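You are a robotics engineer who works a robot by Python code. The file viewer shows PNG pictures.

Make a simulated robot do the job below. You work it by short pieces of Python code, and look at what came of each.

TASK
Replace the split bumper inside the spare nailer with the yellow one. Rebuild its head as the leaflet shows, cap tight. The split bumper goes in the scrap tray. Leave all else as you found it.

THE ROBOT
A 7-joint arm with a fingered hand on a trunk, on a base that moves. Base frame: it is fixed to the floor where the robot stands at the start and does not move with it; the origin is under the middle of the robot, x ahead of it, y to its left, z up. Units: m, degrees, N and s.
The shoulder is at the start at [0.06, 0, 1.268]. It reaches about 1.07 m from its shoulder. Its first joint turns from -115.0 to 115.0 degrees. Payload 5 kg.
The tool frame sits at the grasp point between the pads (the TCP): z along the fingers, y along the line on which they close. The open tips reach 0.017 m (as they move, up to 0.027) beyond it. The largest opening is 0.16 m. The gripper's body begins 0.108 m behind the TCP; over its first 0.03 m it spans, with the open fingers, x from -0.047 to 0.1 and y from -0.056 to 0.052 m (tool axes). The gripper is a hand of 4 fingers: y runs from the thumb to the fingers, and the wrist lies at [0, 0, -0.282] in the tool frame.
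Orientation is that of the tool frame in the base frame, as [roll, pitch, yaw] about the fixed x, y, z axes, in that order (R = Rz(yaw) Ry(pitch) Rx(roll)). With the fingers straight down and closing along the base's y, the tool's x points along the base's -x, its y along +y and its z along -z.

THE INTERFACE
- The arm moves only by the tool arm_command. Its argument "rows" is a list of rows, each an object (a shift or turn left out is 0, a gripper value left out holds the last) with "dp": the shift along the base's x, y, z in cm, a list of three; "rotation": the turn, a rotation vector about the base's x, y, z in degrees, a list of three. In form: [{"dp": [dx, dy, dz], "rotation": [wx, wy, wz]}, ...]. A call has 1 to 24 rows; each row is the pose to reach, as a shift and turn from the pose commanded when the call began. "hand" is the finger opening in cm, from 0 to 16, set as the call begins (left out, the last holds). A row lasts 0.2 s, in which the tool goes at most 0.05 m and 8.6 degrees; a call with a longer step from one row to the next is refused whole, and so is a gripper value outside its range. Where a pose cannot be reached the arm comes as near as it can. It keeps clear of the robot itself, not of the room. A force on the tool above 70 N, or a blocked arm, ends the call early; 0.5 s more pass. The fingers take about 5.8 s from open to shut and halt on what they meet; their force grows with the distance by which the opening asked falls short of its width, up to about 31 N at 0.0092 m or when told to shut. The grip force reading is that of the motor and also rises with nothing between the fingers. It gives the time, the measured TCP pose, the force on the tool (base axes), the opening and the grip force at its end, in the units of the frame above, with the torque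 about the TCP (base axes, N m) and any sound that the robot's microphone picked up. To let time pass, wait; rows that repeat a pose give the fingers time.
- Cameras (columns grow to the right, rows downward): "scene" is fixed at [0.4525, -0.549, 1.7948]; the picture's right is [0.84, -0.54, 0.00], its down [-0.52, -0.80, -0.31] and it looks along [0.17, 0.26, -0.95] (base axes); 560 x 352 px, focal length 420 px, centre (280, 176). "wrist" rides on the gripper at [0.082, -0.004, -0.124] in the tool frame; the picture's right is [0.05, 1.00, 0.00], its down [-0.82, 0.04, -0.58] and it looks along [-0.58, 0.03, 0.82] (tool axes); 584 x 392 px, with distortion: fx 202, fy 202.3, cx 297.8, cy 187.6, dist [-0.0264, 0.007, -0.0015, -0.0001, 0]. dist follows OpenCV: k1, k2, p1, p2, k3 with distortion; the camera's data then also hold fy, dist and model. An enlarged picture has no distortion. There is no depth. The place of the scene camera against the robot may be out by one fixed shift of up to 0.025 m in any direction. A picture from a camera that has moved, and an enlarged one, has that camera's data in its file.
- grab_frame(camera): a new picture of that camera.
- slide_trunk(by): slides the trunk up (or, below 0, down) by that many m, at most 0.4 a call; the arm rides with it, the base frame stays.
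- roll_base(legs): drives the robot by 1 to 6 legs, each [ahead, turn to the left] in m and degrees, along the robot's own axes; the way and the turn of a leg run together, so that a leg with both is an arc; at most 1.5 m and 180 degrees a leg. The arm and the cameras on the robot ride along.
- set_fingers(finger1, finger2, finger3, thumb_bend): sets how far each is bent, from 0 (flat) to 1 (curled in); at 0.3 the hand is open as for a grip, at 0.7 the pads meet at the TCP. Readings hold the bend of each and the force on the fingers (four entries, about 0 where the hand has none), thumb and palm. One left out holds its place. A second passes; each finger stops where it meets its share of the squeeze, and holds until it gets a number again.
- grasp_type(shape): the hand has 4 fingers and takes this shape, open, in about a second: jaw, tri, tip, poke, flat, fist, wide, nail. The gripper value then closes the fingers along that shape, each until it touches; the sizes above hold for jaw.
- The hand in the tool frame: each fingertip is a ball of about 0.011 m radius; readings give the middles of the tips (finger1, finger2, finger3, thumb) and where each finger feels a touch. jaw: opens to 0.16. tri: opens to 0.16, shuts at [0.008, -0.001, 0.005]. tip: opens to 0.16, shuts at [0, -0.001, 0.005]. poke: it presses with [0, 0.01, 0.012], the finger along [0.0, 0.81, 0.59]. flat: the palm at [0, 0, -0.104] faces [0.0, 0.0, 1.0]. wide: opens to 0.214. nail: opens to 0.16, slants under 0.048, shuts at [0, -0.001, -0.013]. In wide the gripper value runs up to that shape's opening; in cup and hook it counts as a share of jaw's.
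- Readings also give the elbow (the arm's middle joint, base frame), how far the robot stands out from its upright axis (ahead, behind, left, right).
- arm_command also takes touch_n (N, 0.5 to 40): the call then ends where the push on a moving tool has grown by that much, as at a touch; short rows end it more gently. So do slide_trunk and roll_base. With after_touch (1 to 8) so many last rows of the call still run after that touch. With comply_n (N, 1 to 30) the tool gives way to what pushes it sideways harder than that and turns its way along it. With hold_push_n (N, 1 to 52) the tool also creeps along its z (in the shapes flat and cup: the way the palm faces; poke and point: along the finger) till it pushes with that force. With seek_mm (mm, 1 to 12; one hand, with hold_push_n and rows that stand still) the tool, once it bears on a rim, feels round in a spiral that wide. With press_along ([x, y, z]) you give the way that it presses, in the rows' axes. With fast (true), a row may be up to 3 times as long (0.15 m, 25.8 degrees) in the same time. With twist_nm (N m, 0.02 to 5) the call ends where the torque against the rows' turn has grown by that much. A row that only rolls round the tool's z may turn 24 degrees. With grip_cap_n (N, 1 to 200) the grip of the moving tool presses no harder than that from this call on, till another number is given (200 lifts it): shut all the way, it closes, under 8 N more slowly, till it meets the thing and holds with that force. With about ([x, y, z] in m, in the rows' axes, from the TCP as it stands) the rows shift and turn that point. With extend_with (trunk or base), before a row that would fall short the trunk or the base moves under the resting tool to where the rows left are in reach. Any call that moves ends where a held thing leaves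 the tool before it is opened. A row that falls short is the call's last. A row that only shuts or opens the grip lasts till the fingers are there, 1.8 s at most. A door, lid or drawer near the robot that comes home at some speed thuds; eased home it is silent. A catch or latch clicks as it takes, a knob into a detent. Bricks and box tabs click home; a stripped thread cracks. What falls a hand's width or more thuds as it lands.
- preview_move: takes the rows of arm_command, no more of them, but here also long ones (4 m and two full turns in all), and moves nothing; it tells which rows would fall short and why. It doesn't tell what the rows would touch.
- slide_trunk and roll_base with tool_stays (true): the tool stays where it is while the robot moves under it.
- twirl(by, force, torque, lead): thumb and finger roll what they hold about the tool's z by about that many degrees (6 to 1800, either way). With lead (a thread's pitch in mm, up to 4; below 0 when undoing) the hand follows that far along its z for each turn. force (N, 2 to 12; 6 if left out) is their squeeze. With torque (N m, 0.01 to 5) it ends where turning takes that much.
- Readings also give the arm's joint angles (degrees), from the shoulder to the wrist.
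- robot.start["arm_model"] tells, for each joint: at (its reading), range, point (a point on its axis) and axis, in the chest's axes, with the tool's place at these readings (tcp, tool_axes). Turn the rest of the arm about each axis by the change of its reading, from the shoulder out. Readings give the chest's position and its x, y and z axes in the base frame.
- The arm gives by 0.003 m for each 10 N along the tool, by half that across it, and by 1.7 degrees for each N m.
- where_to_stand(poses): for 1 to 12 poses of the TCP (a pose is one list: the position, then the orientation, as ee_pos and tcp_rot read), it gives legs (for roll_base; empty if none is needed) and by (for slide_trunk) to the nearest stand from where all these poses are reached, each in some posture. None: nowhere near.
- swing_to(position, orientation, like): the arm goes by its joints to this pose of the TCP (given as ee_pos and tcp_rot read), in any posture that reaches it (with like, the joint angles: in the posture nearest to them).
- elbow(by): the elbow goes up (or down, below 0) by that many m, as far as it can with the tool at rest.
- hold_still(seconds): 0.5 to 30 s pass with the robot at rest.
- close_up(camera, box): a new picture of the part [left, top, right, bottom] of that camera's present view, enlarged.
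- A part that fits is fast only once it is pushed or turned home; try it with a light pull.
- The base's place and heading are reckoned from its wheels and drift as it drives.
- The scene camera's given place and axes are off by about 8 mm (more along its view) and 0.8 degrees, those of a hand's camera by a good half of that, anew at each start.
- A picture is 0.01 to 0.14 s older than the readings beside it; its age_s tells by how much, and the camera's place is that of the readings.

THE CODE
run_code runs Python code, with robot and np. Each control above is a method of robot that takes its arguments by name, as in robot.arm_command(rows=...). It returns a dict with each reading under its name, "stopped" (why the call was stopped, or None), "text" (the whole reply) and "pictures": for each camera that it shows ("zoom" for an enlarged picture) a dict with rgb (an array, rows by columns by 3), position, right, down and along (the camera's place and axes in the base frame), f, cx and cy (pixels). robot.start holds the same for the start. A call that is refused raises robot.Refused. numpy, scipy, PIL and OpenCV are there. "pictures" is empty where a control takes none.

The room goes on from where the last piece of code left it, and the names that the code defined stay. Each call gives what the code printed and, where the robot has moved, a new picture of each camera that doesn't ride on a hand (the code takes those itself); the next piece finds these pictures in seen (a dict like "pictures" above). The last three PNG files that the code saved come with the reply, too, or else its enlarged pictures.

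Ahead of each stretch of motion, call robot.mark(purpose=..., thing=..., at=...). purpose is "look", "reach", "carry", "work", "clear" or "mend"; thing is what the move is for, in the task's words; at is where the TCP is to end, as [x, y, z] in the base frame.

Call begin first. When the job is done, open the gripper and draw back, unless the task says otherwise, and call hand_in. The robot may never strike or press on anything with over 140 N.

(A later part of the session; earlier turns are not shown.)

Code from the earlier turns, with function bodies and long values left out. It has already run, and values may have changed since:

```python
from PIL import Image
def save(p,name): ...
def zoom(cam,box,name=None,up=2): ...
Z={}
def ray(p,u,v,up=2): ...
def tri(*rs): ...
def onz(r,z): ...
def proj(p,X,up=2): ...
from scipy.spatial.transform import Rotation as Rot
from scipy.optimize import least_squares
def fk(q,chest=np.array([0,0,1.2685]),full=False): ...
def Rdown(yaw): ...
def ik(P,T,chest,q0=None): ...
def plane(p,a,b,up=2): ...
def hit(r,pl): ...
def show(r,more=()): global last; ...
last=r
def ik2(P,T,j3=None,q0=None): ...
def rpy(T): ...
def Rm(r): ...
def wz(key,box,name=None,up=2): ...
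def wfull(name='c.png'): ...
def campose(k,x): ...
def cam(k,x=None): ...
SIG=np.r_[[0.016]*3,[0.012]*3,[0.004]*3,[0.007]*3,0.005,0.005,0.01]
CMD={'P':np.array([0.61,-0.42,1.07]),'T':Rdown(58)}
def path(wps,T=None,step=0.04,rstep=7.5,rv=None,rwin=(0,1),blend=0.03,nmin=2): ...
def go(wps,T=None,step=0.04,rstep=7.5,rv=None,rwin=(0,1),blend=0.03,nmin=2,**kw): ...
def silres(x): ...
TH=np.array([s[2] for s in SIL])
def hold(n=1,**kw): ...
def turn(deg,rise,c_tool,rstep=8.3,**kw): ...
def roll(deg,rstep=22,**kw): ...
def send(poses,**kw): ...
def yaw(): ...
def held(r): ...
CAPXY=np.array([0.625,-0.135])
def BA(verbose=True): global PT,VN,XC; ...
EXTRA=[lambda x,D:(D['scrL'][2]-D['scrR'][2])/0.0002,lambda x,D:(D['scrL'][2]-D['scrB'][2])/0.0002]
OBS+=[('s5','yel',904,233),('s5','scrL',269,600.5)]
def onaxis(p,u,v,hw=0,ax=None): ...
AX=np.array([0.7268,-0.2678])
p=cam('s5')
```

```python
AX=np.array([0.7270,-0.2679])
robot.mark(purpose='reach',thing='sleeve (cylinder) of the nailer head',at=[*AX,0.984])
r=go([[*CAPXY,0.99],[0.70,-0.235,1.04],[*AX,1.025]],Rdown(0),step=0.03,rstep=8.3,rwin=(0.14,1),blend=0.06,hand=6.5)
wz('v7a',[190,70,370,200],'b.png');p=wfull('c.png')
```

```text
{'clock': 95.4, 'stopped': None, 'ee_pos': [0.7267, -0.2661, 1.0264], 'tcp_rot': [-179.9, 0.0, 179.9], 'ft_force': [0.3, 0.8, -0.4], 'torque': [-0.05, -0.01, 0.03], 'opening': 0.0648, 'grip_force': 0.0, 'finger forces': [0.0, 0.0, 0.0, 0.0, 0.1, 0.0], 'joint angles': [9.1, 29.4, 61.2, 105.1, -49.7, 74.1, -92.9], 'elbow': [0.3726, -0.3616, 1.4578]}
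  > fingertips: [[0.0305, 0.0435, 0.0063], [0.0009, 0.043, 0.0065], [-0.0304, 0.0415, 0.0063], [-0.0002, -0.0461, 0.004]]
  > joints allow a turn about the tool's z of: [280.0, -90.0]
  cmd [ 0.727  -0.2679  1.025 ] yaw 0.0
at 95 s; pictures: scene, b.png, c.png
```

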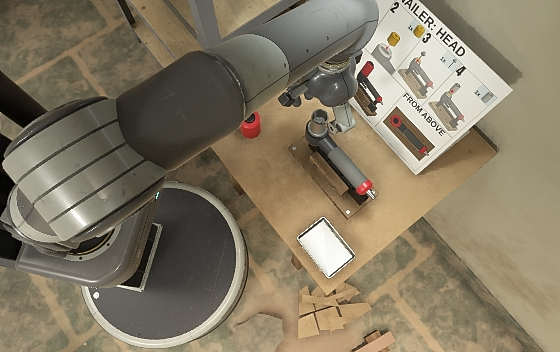

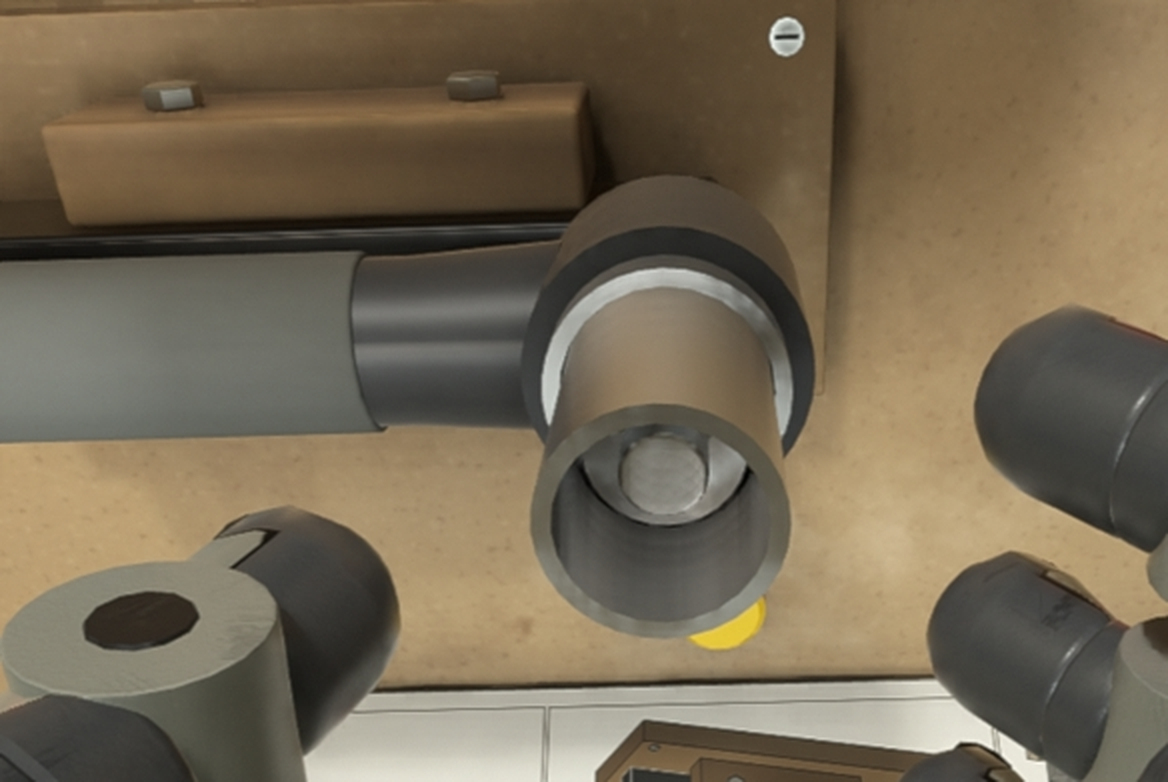

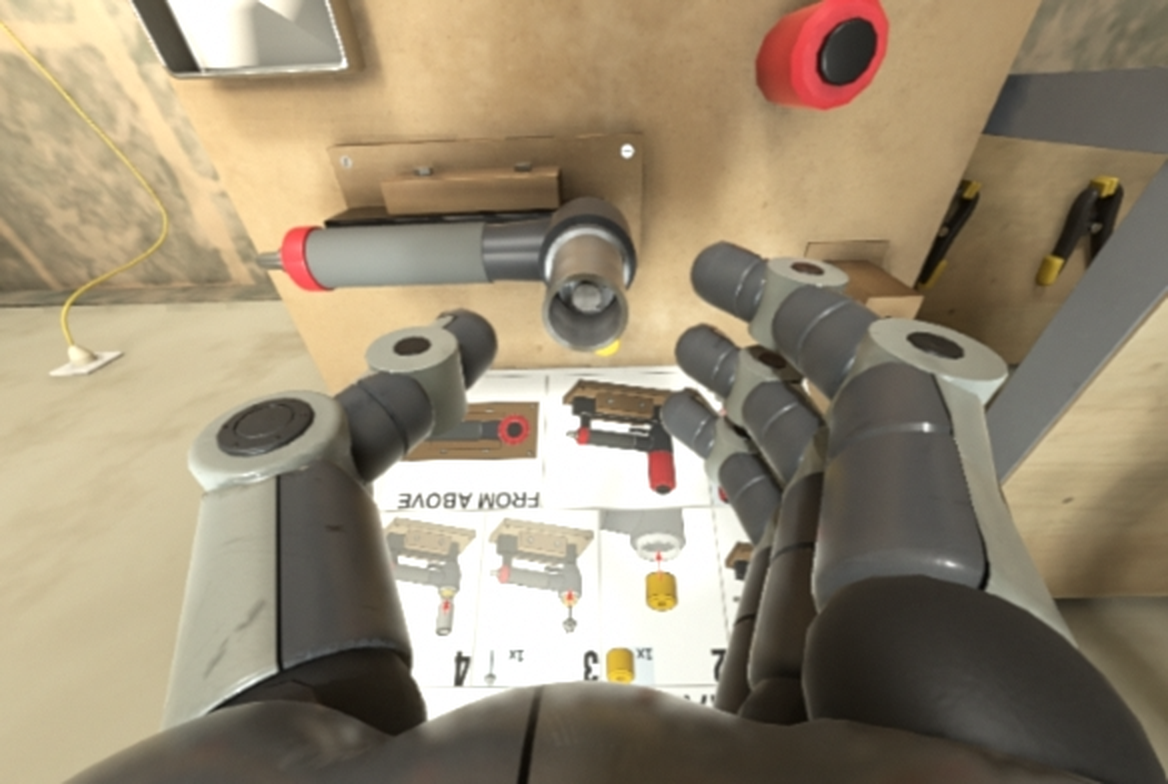

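```python
from PIL import ImageDraw
def overlay(k,circles,name,p=None):
    p=cam(k) if p is None else p
    im=Image.fromarray(p['rgb']);im=im.resize((im.width*2,im.height*2),Image.LANCZOS);d=ImageDraw.Draw(im)
    for c,rad in circles:
        a=np.radians(np.arange(0,360,6));X=np.array(c)+rad*np.c_[np.cos(a),np.sin(a),0*a]
        for u,v in proj(p,X):d.ellipse([u-1,v-1,u+1,v+1],fill=(0,255,0))
    im.save(name)
def fitcircle(k,pts,z=None,rad=None,c0=None,tool=False):
    p=cam(k);rs=[ray(p,u,v) for u,v in pts]
    def f(x):
        zz=x[2] if z is None else z;rr=x[2] if z is not None else rad
        return [np.linalg.norm((o+d*(zz-o[2])/d[2])[:2]-x[:2])-rr for o,d in rs]
    z0=z if z is not None else c0
    m=np.mean([onz(q,z0) for q in rs],axis=0)
    s=least_squares(f,[m[0],m[1],z0 if z is None else 0.015],x_scale=0.001)
    c=np.r_[s.x[:2],s.x[2] if z is None else z]
    out={'c':c.round(4),'r':round(float(s.x[2] if z is not None else rad),4),'rms':round(float(np.std(s.fun)),5)}
    if 'P' in p: out['rel']=(c-p['P']).round(4)
    return out
print(fitcircle('v7a',[(531,521),(791,521),(661,403),(661,638)],rad=0.0185,c0=0.99))
print(fitcircle('v7a',[(531,521),(791,521),(661,403),(661,638)],z=0.9925))
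overlay('v7a',[([*AX,0.9925],0.0185),([*AX,0.9422],0.022),([*AX,0.9332],0.0265),([*AX,0.9755],0.0067)],'a.png')
wz('v7b',[440,10,584,250],'b.png');
```

```text
{'c': array([ 0.7289, -0.2674,  0.9922]), 'r': 0.0185, 'rms': 3e-05, 'rel': array([ 0.0022, -0.0013, -0.0342])}
{'c': array([ 0.7288, -0.2674,  0.9925]), 'r': 0.0185, 'rms': 3e-05, 'rel': array([ 0.0021, -0.0013, -0.0339])}
at 95 s; pictures: a.png, b.png
```

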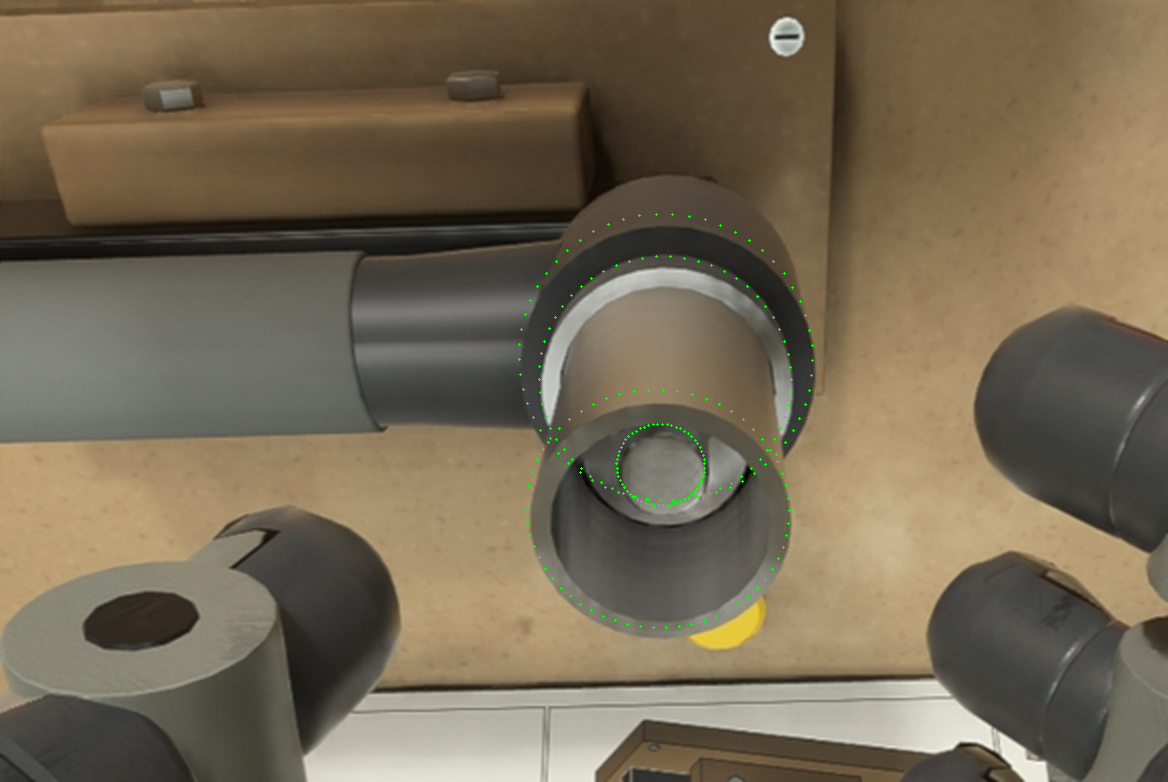

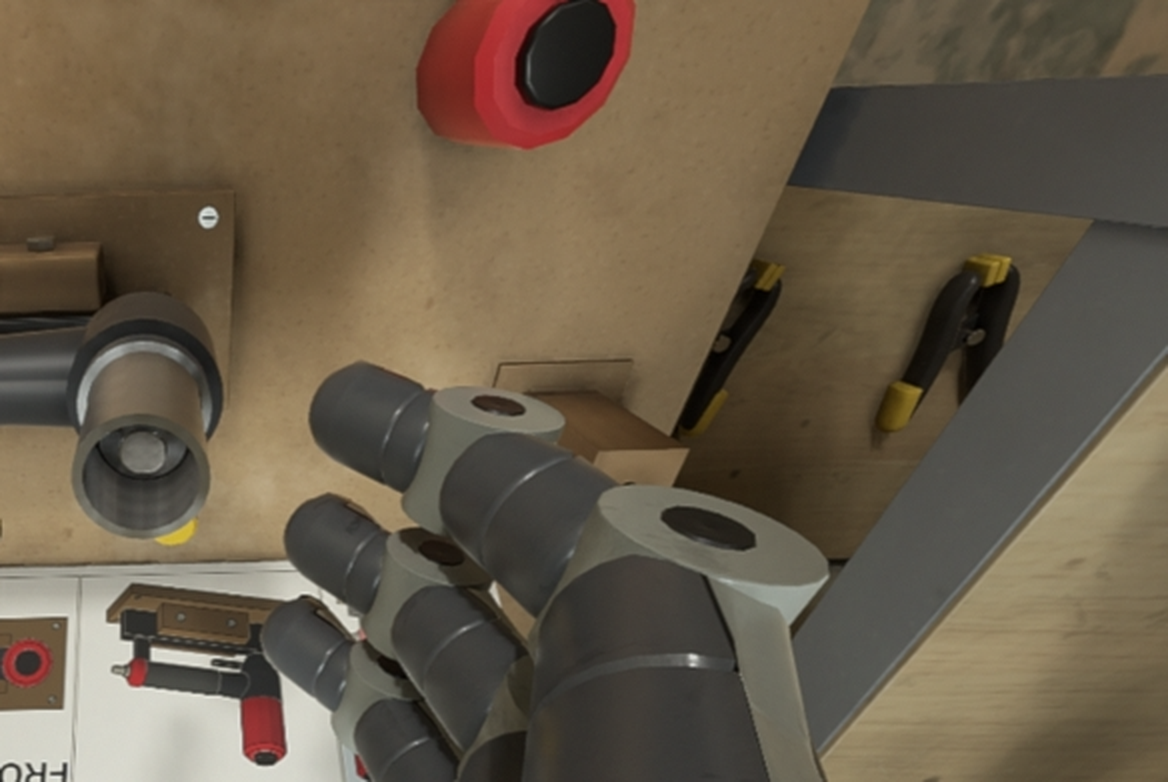

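```python
OBS+=[('v7a','scrL',786.5,36.5),('v7a','knob',663.5,475),('s5','knob',570,266),('v7b','sp1',498,364),('v7b','sp2',633,361),('v7b','sc1',598,451),('v7b','sc3',689,449),('v7b','scrL',208.5,217.5)]
BA(False);print(XC.round(4),PT['knob'].round(4),VN[tuple(Z['v7a']['P'])].round(4))
print('rail low corner',tri(ray(cam('v7b'),1093,220),ray(cam('s_top'),578,255)))
r=go([[0.7277,-0.2680,0.984]],step=0.015,hand=4.8,nmin=5)
wz('v8',[235,130,355,215],'a.png');
```

```text
[-0.008   0.0033  0.0047 -0.0106  0.0047  0.0002 -0.0025  0.0033  0.0044 -0.0004 -0.0083 -0.0046 -0.0008 -0.0002  0.0092  0.0001 -0.0006] [ 0.7274 -0.2679  0.9756] [-0.0008 -0.0003 -0.     -0.0001  0.0011  0.0007]
rail low corner (array([0.6607, 0.0396, 0.9067]), [0.0002, 0.0002])
{'clock': 96.9, 'stopped': None, 'ee_pos': [0.7269, -0.2685, 0.9858], 'tcp_rot': [-179.9, 0.0, 179.9], 'ft_force': [-0.5, 0.4, -0.3], 'torque': [-0.03, 0.01, 0.01], 'opening': 0.0475, 'grip_force': 0.2, 'finger forces': [0.0, 0.0, 0.0, 0.1, 0.0, 0.1], 'joint angles': [7.6, 33.2, 59.5, 107.3, -52.6, 69.5, -88.1], 'elbow': [0.3859, -0.374, 1.4408]}
  > fingertips: [[0.0301, 0.0338, 0.0056], [-0.0001, 0.0339, 0.0056], [-0.03, 0.0352, 0.0073], [0.0002, -0.0375, 0.0034]]
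  > joints allow a turn about the tool's z of: [290.0, -90.0]
  cmd [ 0.7277 -0.268   0.984 ] yaw 0.0
at 97 s; pictures: scene, a.png
```

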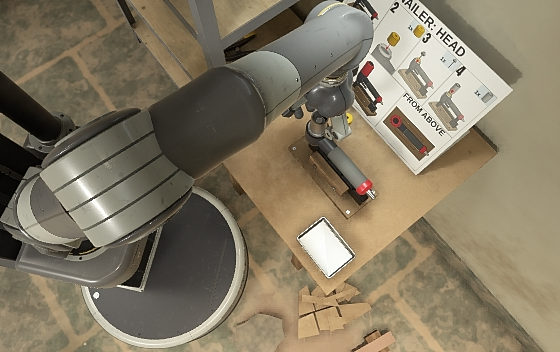

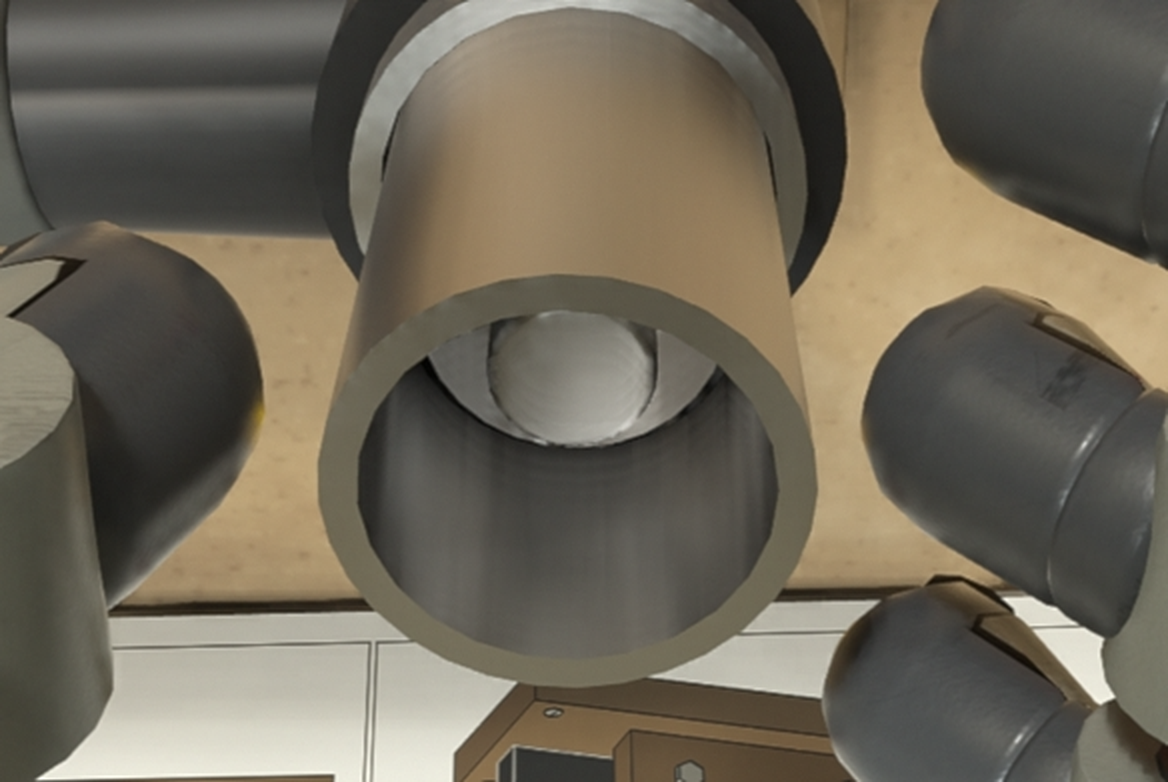

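```python
print(fitcircle('v8',[(319,478),(818,483),(572,273),(568,688)],rad=0.0185,c0=0.99))
r=hold(1,hand=2.8,grip_cap_n=15)
wz('v8g',[235,110,355,215],'a.png');SLV_G=dict(CMD);SLV_Gm=dict(last)
SLVXY=np.array([0.618,-0.30])
robot.mark(purpose='carry',thing='sleeve (cylinder) of the nailer head',at=[*SLVXY,0.85])
r=go([CMD['P']+[0,0,0.062]],step=0.006,touch_n=7)
wz('v8l',[235,110,355,215],'b.png');Z['s6']=zoom('scene',[272,92,365,157],'c.png')
```

```text
{'c': array([ 0.7264, -0.2681,  0.9937]), 'r': 0.0185, 'rms': 7e-05, 'rel': array([-0.0005,  0.0004,  0.0079])}
{'clock': 98.2, 'stopped': None, 'ee_pos': [0.7271, -0.2687, 0.9854], 'tcp_rot': [-179.9, 0.0, -180.0], 'ft_force': [0.0, -0.5, 0.1], 'torque': [-0.02, 0.0, 0.0], 'opening': 0.0308, 'grip_force': 13.3, 'finger forces': [0.1, 7.4, 0.0, 0.0, 7.8, 0.0], 'joint angles': [7.6, 33.2, 59.5, 107.3, -52.6, 69.4, -88.1], 'elbow': [0.3884, -0.3726, 1.4447]}
  > mean force: [-0.07, -0.27, -0.2]
  > fingertips: [[0.0302, 0.0179, 0.0038], [0.0002, 0.0297, 0.0068], [-0.0297, 0.0199, 0.0046], [-0.0001, -0.0239, 0.0025]]
  > touch: [-, [0.0018, 0.022, 0.0054], -, [-0.0008, -0.014, 0.0028]]
  > joints allow a turn about the tool's z of: [290.0, -90.0]
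  cmd [ 0.7277 -0.268   0.984 ] yaw 0.0
{'clock': 101.3, 'stopped': None, 'ee_pos': [0.7276, -0.2685, 1.0483], 'tcp_rot': [-179.9, 0.0, -180.0], 'ft_force': [0.5, 0.0, -0.5], 'torque': [0.03, 0.0, -0.01], 'opening': 0.0294, 'grip_force': 4.0, 'finger forces': [0.0, 3.3, 0.1, 0.0, 3.2, 0.0], 'joint angles': [10.2, 28.3, 62.6, 103.3, -49.4, 77.3, -95.2], 'elbow': [0.3666, -0.3583, 1.4609]}
  > fingertips: [[0.0296, 0.021, 0.0056], [-0.0002, 0.0274, 0.0071], [-0.03, 0.0228, 0.0061], [-0.0005, -0.0279, 0.0038]]
  > touch: [-, [0.0007, 0.0187, 0.0071], -, [-0.0007, -0.0168, 0.004]]
  > joints allow a turn about the tool's z of: [290.0, -80.0]
  cmd [ 0.7277 -0.268   1.046 ] yaw 0.0
at 101 s; pictures: scene, a.png, b.png, c.png
```

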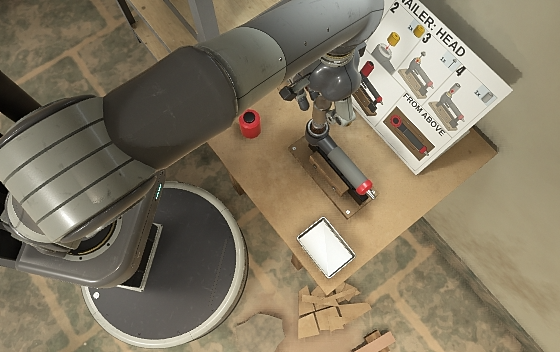

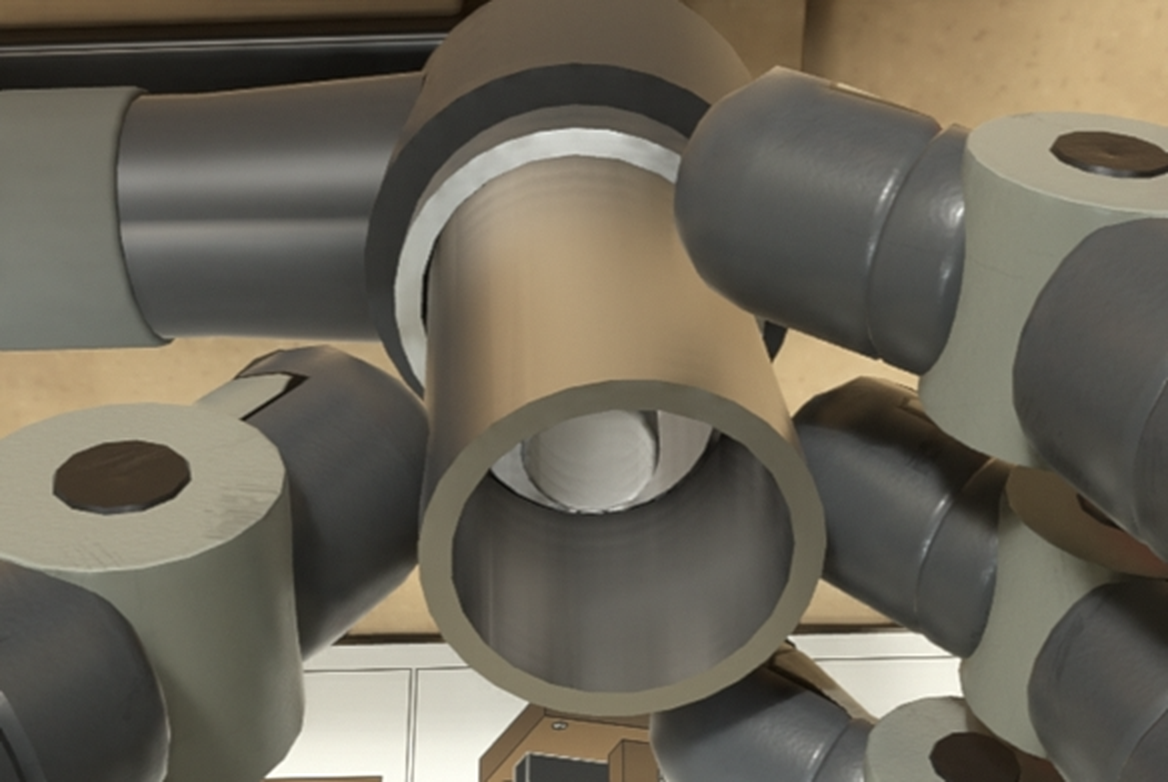

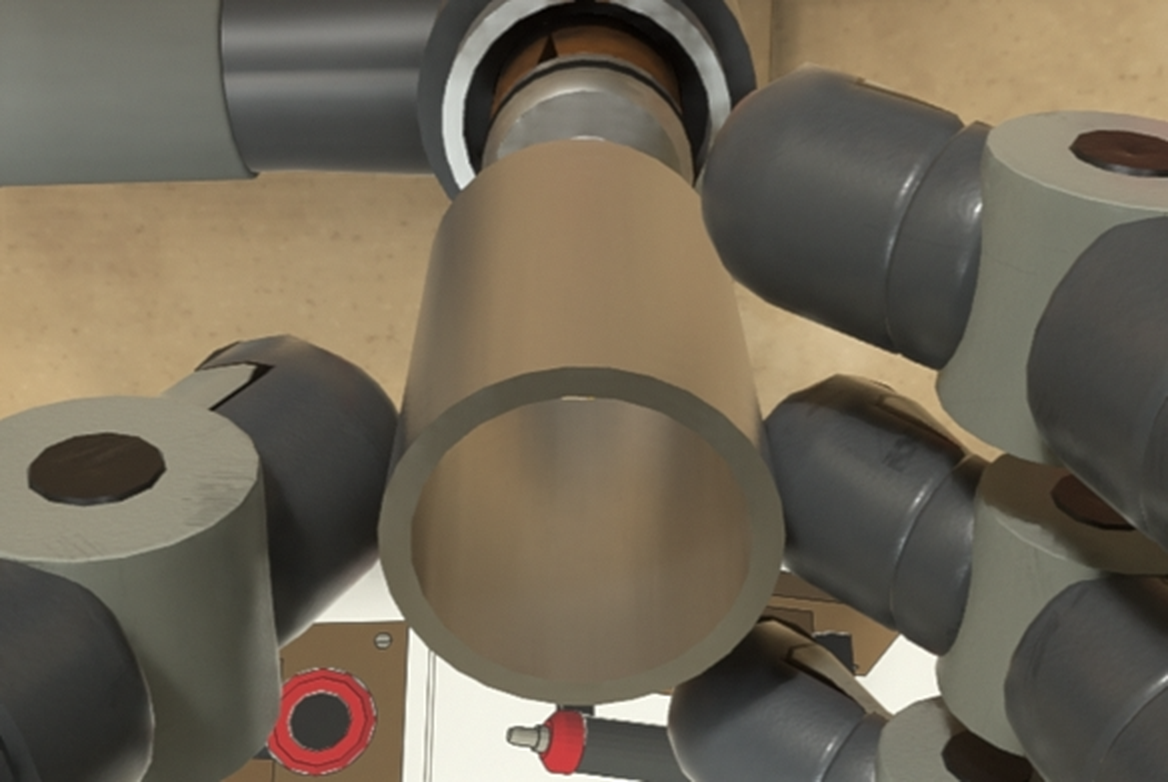

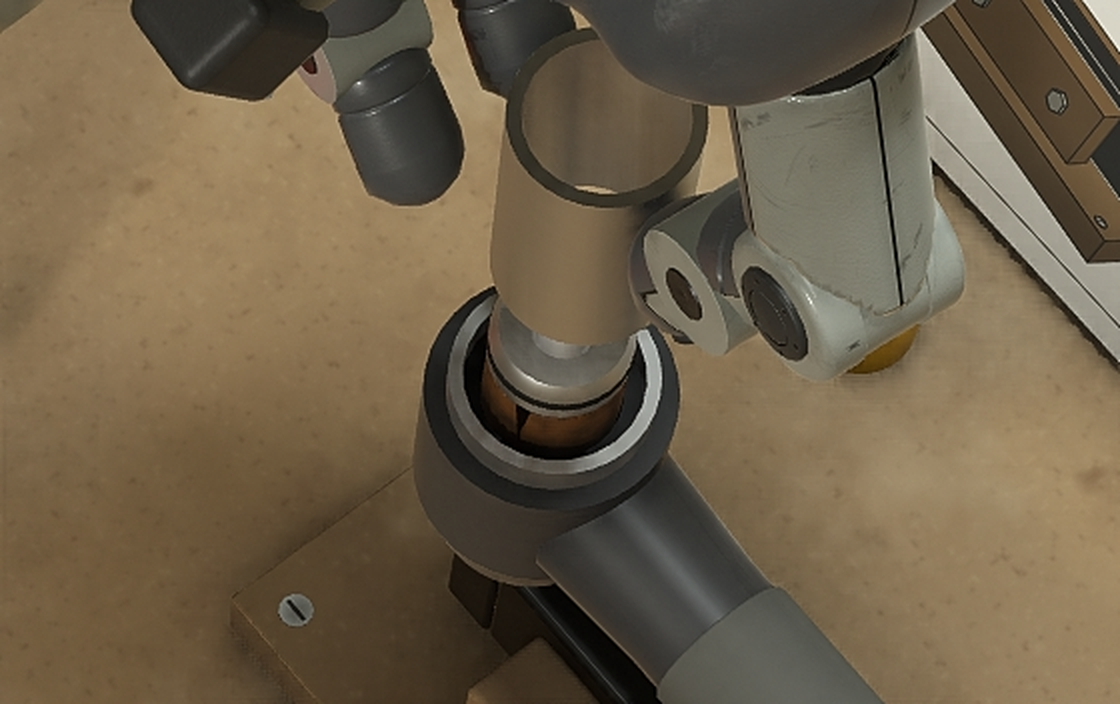

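```python
f=fitcircle('v8l',[(378,531),(786,535),(585,366),(582,704)],rad=0.0185,c0=1.05);print(f)
p=cam('v8l');o,d=ray(p,590,140);t=(f['c'][0]-0.0185-o[0])/d[0];zb=(o+t*d)[2];print('bottom',o+t*d,'len',f['c'][2]-zb)
p=cam('s6');print(onaxis(p,607,118,102,f['c'][:2]))
drop=last['ee_pos'][2]-zb;print(drop);assert 0.04<drop<0.06
r=go([[*SLVXY,1.046],[*SLVXY,0.797+drop+0.012]],step=0.03,blend=0.05)
r=go([[*SLVXY,0.797+drop-0.008]],step=0.002,touch_n=2.5)
wz('t',[235,110,355,215],'b.png');Z['s7']=zoom('scene',[272,98,365,157],'c.png')
```

```text
{'c': array([ 0.7269, -0.268 ,  1.0562]), 'r': 0.0185, 'rms': 2e-05, 'rel': array([-0.0007,  0.0005,  0.0079])}
bottom [ 0.7084     -0.26866427  1.0014109 ] len 0.05478910277521454
(array([ 0.7268, -0.2678,  1.0559]), 0.0185)
0.04688910277521452
{'clock': 104.2, 'stopped': None, 'ee_pos': [0.6206, -0.3003, 0.8563], 'tcp_rot': [-179.9, 0.0, -180.0], 'ft_force': [-0.3, 0.5, -0.1], 'torque': [-0.04, -0.04, 0.01], 'opening': 0.0286, 'grip_force': 4.3, 'finger forces': [0.0, 3.5, 0.1, 0.0, 3.4, 0.1], 'joint angles': [11.0, 33.1, 49.3, 129.3, -55.5, 42.3, -74.3], 'elbow': [0.3797, -0.3893, 1.4379]}
  > fingertips: [[0.0296, 0.021, 0.0056], [-0.0001, 0.0278, 0.0072], [-0.03, 0.0228, 0.0061], [-0.0005, -0.0279, 0.0038]]
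  > touch: [-, [0.0013, 0.0194, 0.0068], -, [-0.0009, -0.0178, 0.0041]]
  > joints allow a turn about the tool's z of: [360.0, -100.0]
  cmd [ 0.618  -0.3     0.8559] yaw 0.0
{'clock': 106.2, 'stopped': "stopped in row 8: the force on the tool changed by as much as was asked; the commanded pose now lies on the row's line, as far along as the tool got", 'ee_pos': [0.6186, -0.3011, 0.849], 'tcp_rot': [180.0, 0.0, -180.0], 'ft_force': [-0.8, 0.9, 0.8], 'torque': [0.06, 0.01, 0.0], 'opening': 0.0276, 'grip_force': 6.9, 'finger forces': [0.1, 5.4, 0.0, 0.2, 5.2, 0.1], 'joint angles': [10.1, 33.8, 48.1, 129.5, -56.4, 41.2, -73.0], 'elbow': [0.3857, -0.3913, 1.4337]}
  > fingertips: [[0.0307, 0.0191, 0.0062], [-0.0001, 0.0278, 0.0072], [-0.0299, 0.021, 0.0061], [0.0001, -0.0274, 0.0037]]
  > touch: [-, [0.0013, 0.02, 0.0069], -, [-0.0007, -0.0158, 0.0038]]
  > joints allow a turn about the tool's z of: [360.0, -110.0]
  cmd [ 0.618 -0.3    0.849] yaw 0.0
at 106 s; pictures: scene, b.png, c.png
```

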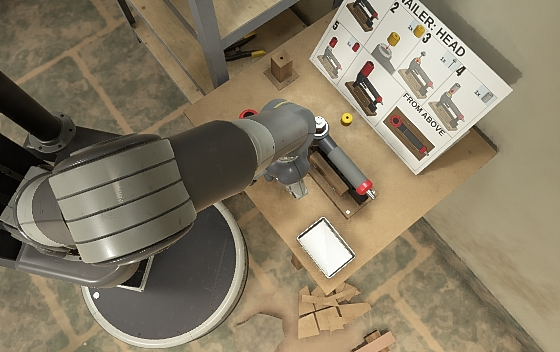

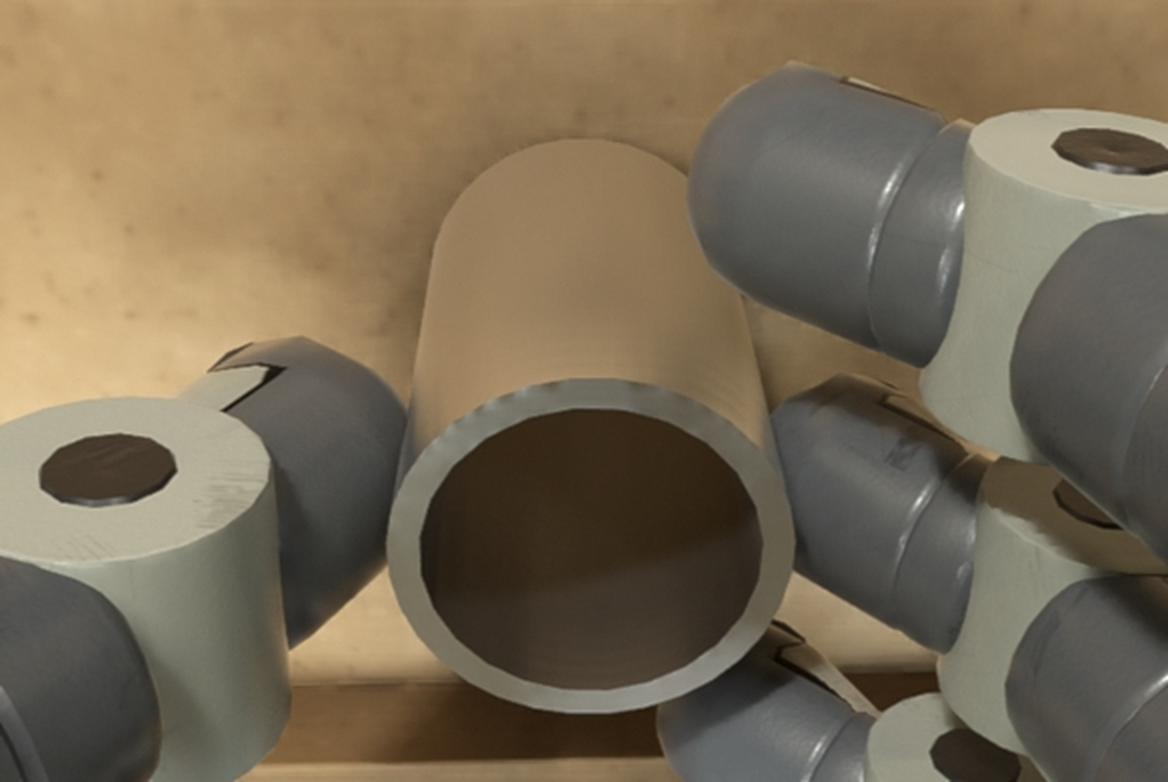

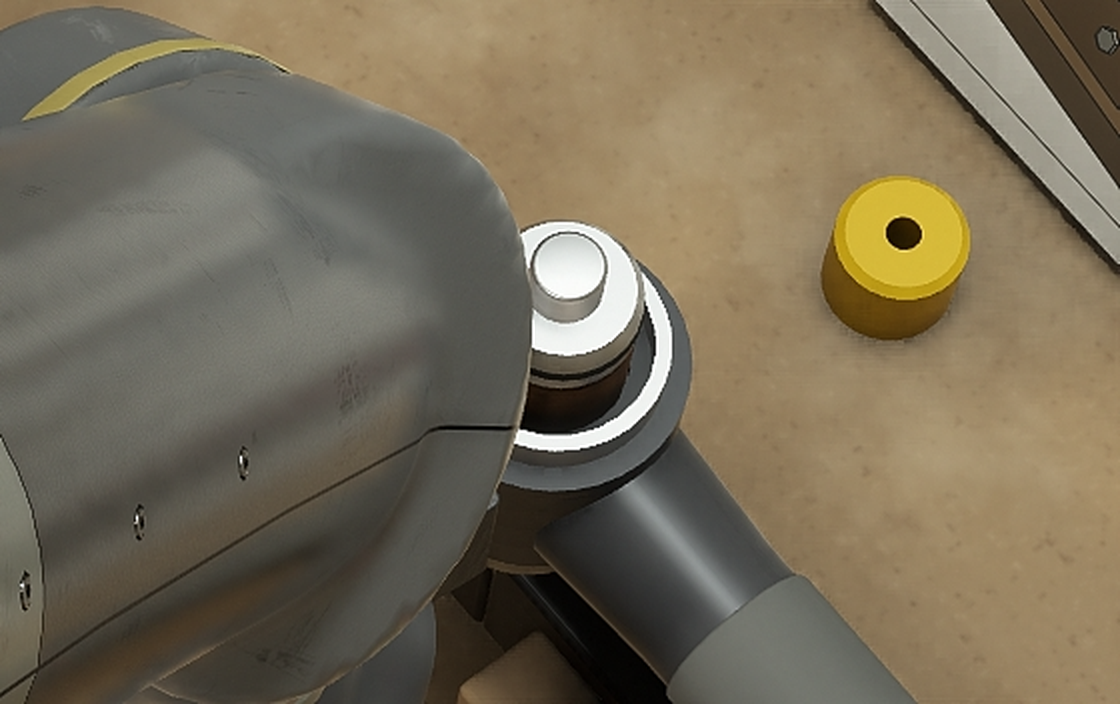

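```python
robot.mark(purpose='clear',thing='sleeve (cylinder) of the nailer head',at=[*SLVXY,0.90])
r=hold(1,hand=5.0)
wz('slvdown',[235,110,355,215],'b.png')
overlay('s7',[([*AX,0.9756],0.0068),([*AX,0.9656],0.0068),([*AX,0.9656],0.0135),([*AX,0.9556],0.0148),([*AX,0.9422],0.022),([*AX,0.9422],0.019),([*AX,0.932],0.0143)],'a.png')
overlay('s6',[([*AX,0.9656],0.0135),([*AX,0.9556],0.0148),([*AX,0.9422],0.022),([*AX,0.9422],0.019),([*AX,0.932],0.0143)],'c.png')
```

```text
{'clock': 107.5, 'stopped': None, 'ee_pos': [0.6186, -0.3012, 0.8489], 'tcp_rot': [-179.9, 0.0, -180.0], 'ft_force': [-0.3, -0.2, -0.4], 'torque': [0.01, 0.03, 0.02], 'opening': 0.0491, 'grip_force': 0.1, 'finger forces': [0.0, 0.0, 0.1, 0.0, 0.0, 0.0], 'joint angles': [10.1, 33.8, 48.1, 129.5, -56.5, 41.2, -73.0], 'elbow': [0.3857, -0.3913, 1.4337]}
  > mean force: [0.12, 0.2, 0.19]
  > fingertips: [[0.0298, 0.035, 0.0063], [-0.0006, 0.0358, 0.0062], [-0.0297, 0.0354, 0.0069], [0.0004, -0.0364, 0.0041]]
  > joints allow a turn about the tool's z of: [360.0, -110.0]
  cmd [ 0.618 -0.3    0.849] yaw 0.0
at 108 s; pictures: scene, b.png, a.png, c.png
```

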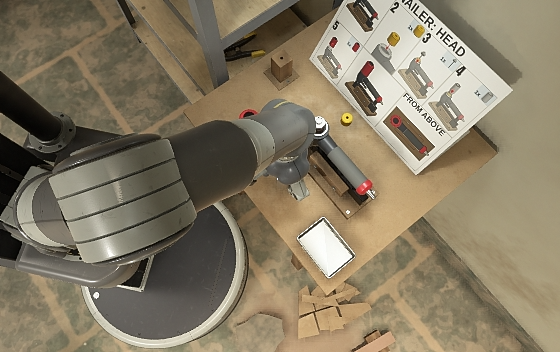

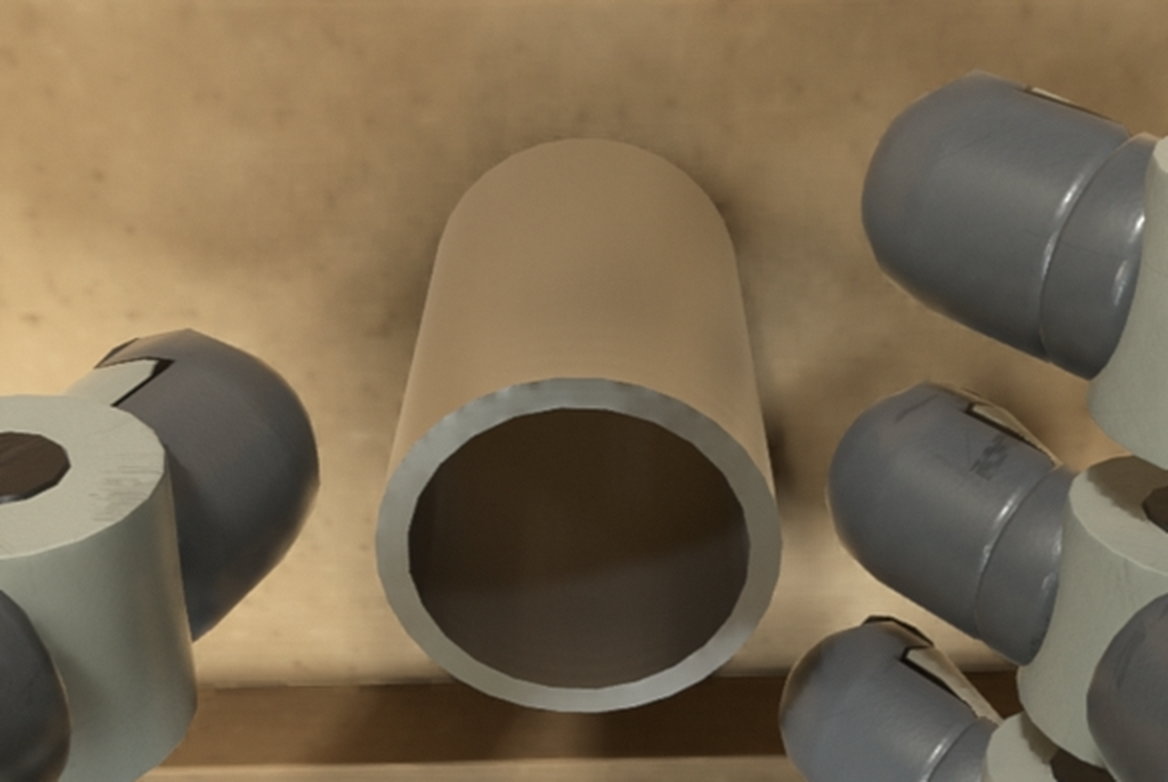

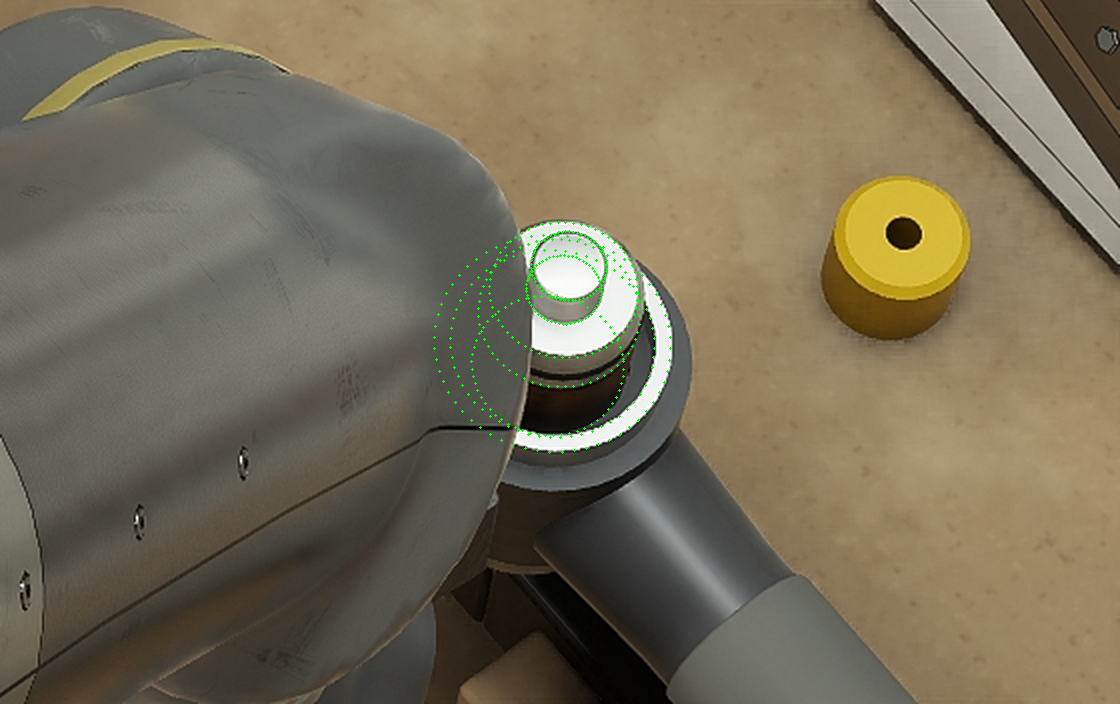

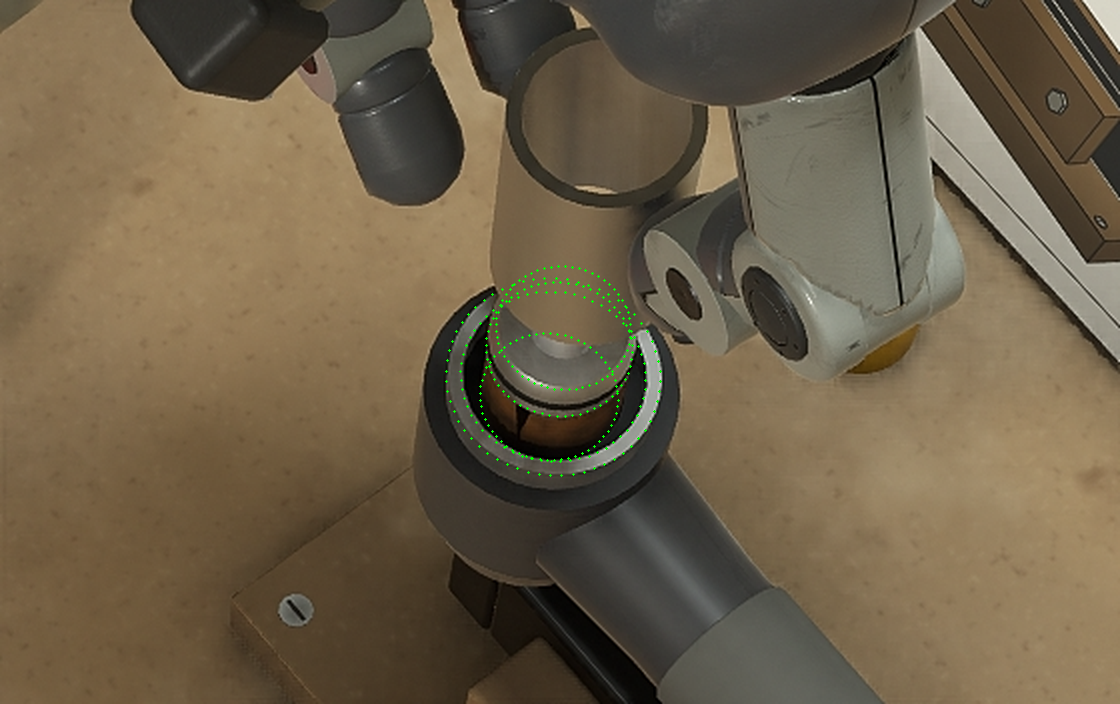

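```python
robot.mark(purpose='reach',thing='piston with driver rod',at=[*AX,0.983])
r=go([[*SLVXY,1.01],[*AX,1.012]],step=0.035,blend=0.05)
r=robot.grasp_type(shape='tip');show(r,['fingertips'])
r=go([[*AX,0.998]],step=0.004,hand=2.6,nmin=6)
wz('v9',[235,110,355,215],'a.png');p=wfull('b.png');Z['s8']=zoom('scene',[262,88,375,162],'c.png')
```

```text
{'clock': 109.7, 'stopped': None, 'ee_pos': [0.7266, -0.2689, 1.0094], 'tcp_rot': [-180.0, -0.3, 179.9], 'ft_force': [0.6, 0.5, -0.2], 'torque': [-0.01, 0.0, 0.0], 'opening': 0.0491, 'grip_force': 0.0, 'finger forces': [0.0, 0.0, 0.1, 0.1, 0.0, 0.0], 'joint angles': [7.3, 29.9, 58.6, 106.0, -49.1, 71.8, -92.1], 'elbow': [0.3775, -0.3604, 1.4534]}
  > fingertips: [[0.0296, 0.0352, 0.0065], [-0.0006, 0.0352, 0.0056], [-0.0297, 0.0354, 0.0069], [0.0004, -0.0364, 0.0041]]
  > joints allow a turn about the tool's z of: [290.0, -90.0]
  cmd [ 0.727  -0.2679  1.012 ] yaw 0.0
{'clock': 110.6, 'stopped': None, 'ee_pos': [0.7271, -0.269, 1.0115], 'tcp_rot': [-179.9, 0.0, 180.0], 'ft_force': [-0.1, 0.6, 0.2], 'torque': [-0.01, -0.02, 0.0], 'opening': 0.1599, 'grip_force': 0.1, 'finger forces': [0.1, 0.1, 0.1, 0.1, 0.1, 0.0], 'joint angles': [7.5, 29.8, 58.7, 106.1, -49.0, 71.4, -92.0], 'elbow': [0.3768, -0.3567, 1.4538], 'fingertips': [[0.0306, 0.121, -0.0125], [0.0, 0.0894, 0.0076], [-0.03, 0.116, -0.0078], [0.0, -0.0896, 0.006]]}
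{'clock': 112.3, 'stopped': None, 'ee_pos': [0.7272, -0.2691, 0.9978], 'tcp_rot': [-179.9, 0.0, 180.0], 'ft_force': [-0.4, -0.2, 0.2], 'torque': [0.01, -0.01, 0.01], 'opening': 0.065, 'grip_force': 0.0, 'finger forces': [0.0, 0.0, 0.0, 0.0, 0.0, 0.0], 'joint angles': [6.8, 30.8, 57.8, 106.8, -49.6, 69.8, -90.7], 'elbow': [0.3838, -0.3626, 1.4506]}
  > fingertips: [[0.0293, 0.1243, -0.0144], [0.0005, 0.0334, 0.0057], [-0.0296, 0.1247, -0.015], [-0.0002, -0.0535, 0.004]]
  > joints allow a turn about the tool's z of: [290.0, -90.0]
  cmd [ 0.727  -0.2679  0.998 ] yaw 0.0
at 113 s; pictures: scene, a.png, b.png, c.png
```

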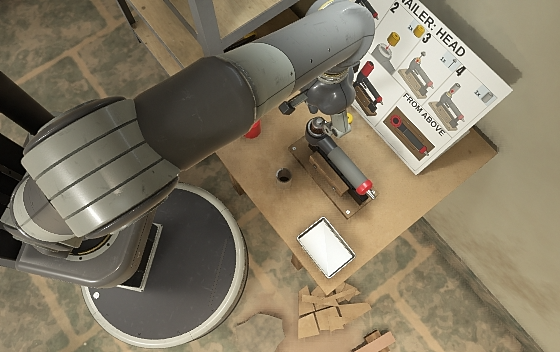

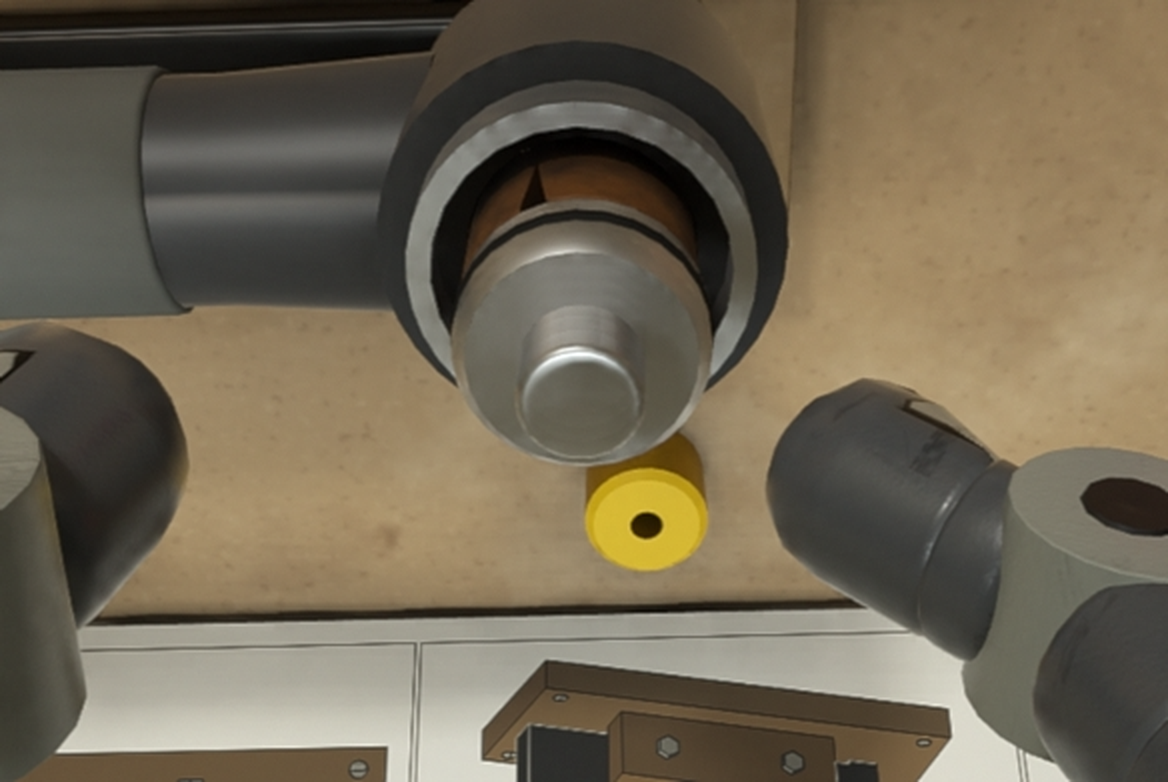

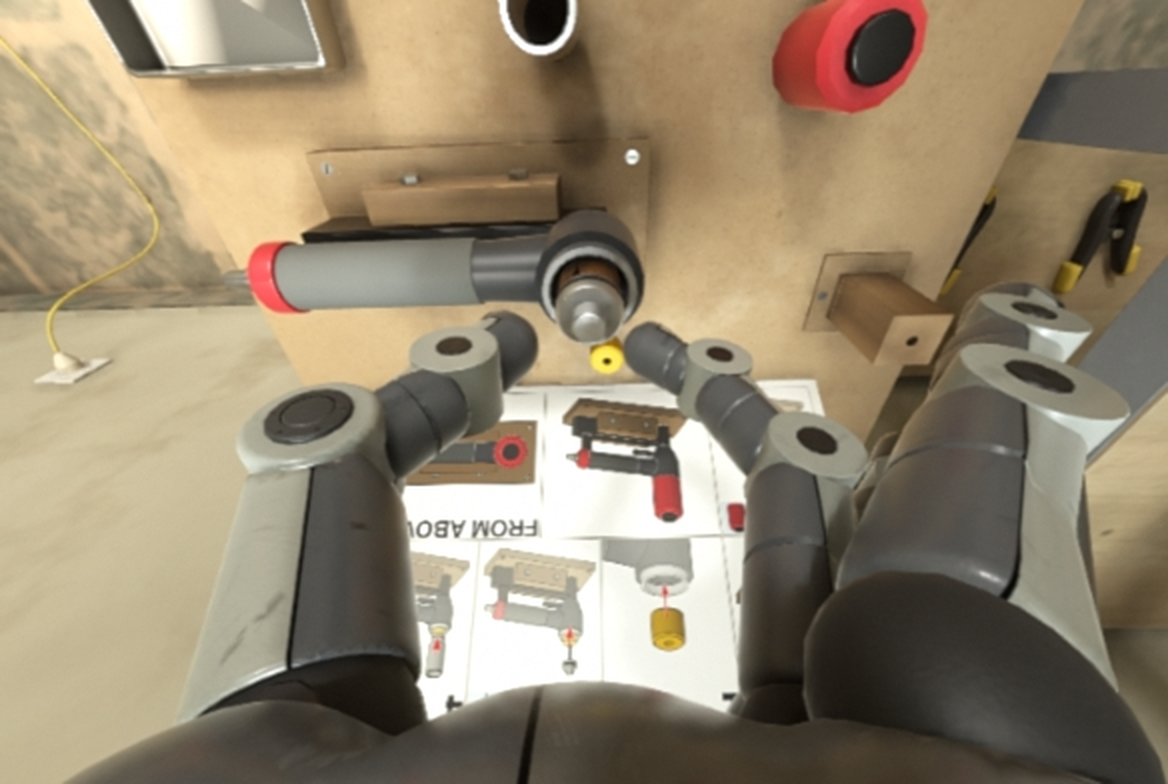

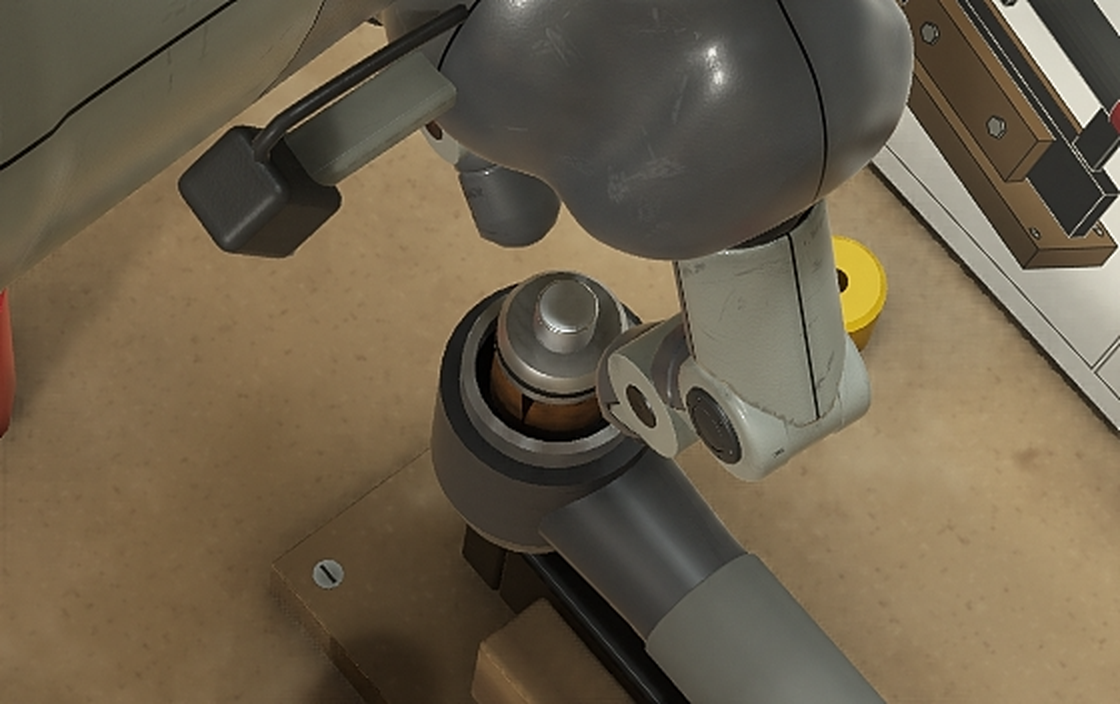

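```python
wz('v9',[235,110,355,215],'a.png');wz('v9b',[385,110,495,195],'b.png');wz('v9c',[140,55,340,125],'c.png')
```

```text
at 113 s; pictures: a.png, b.png, c.png
```

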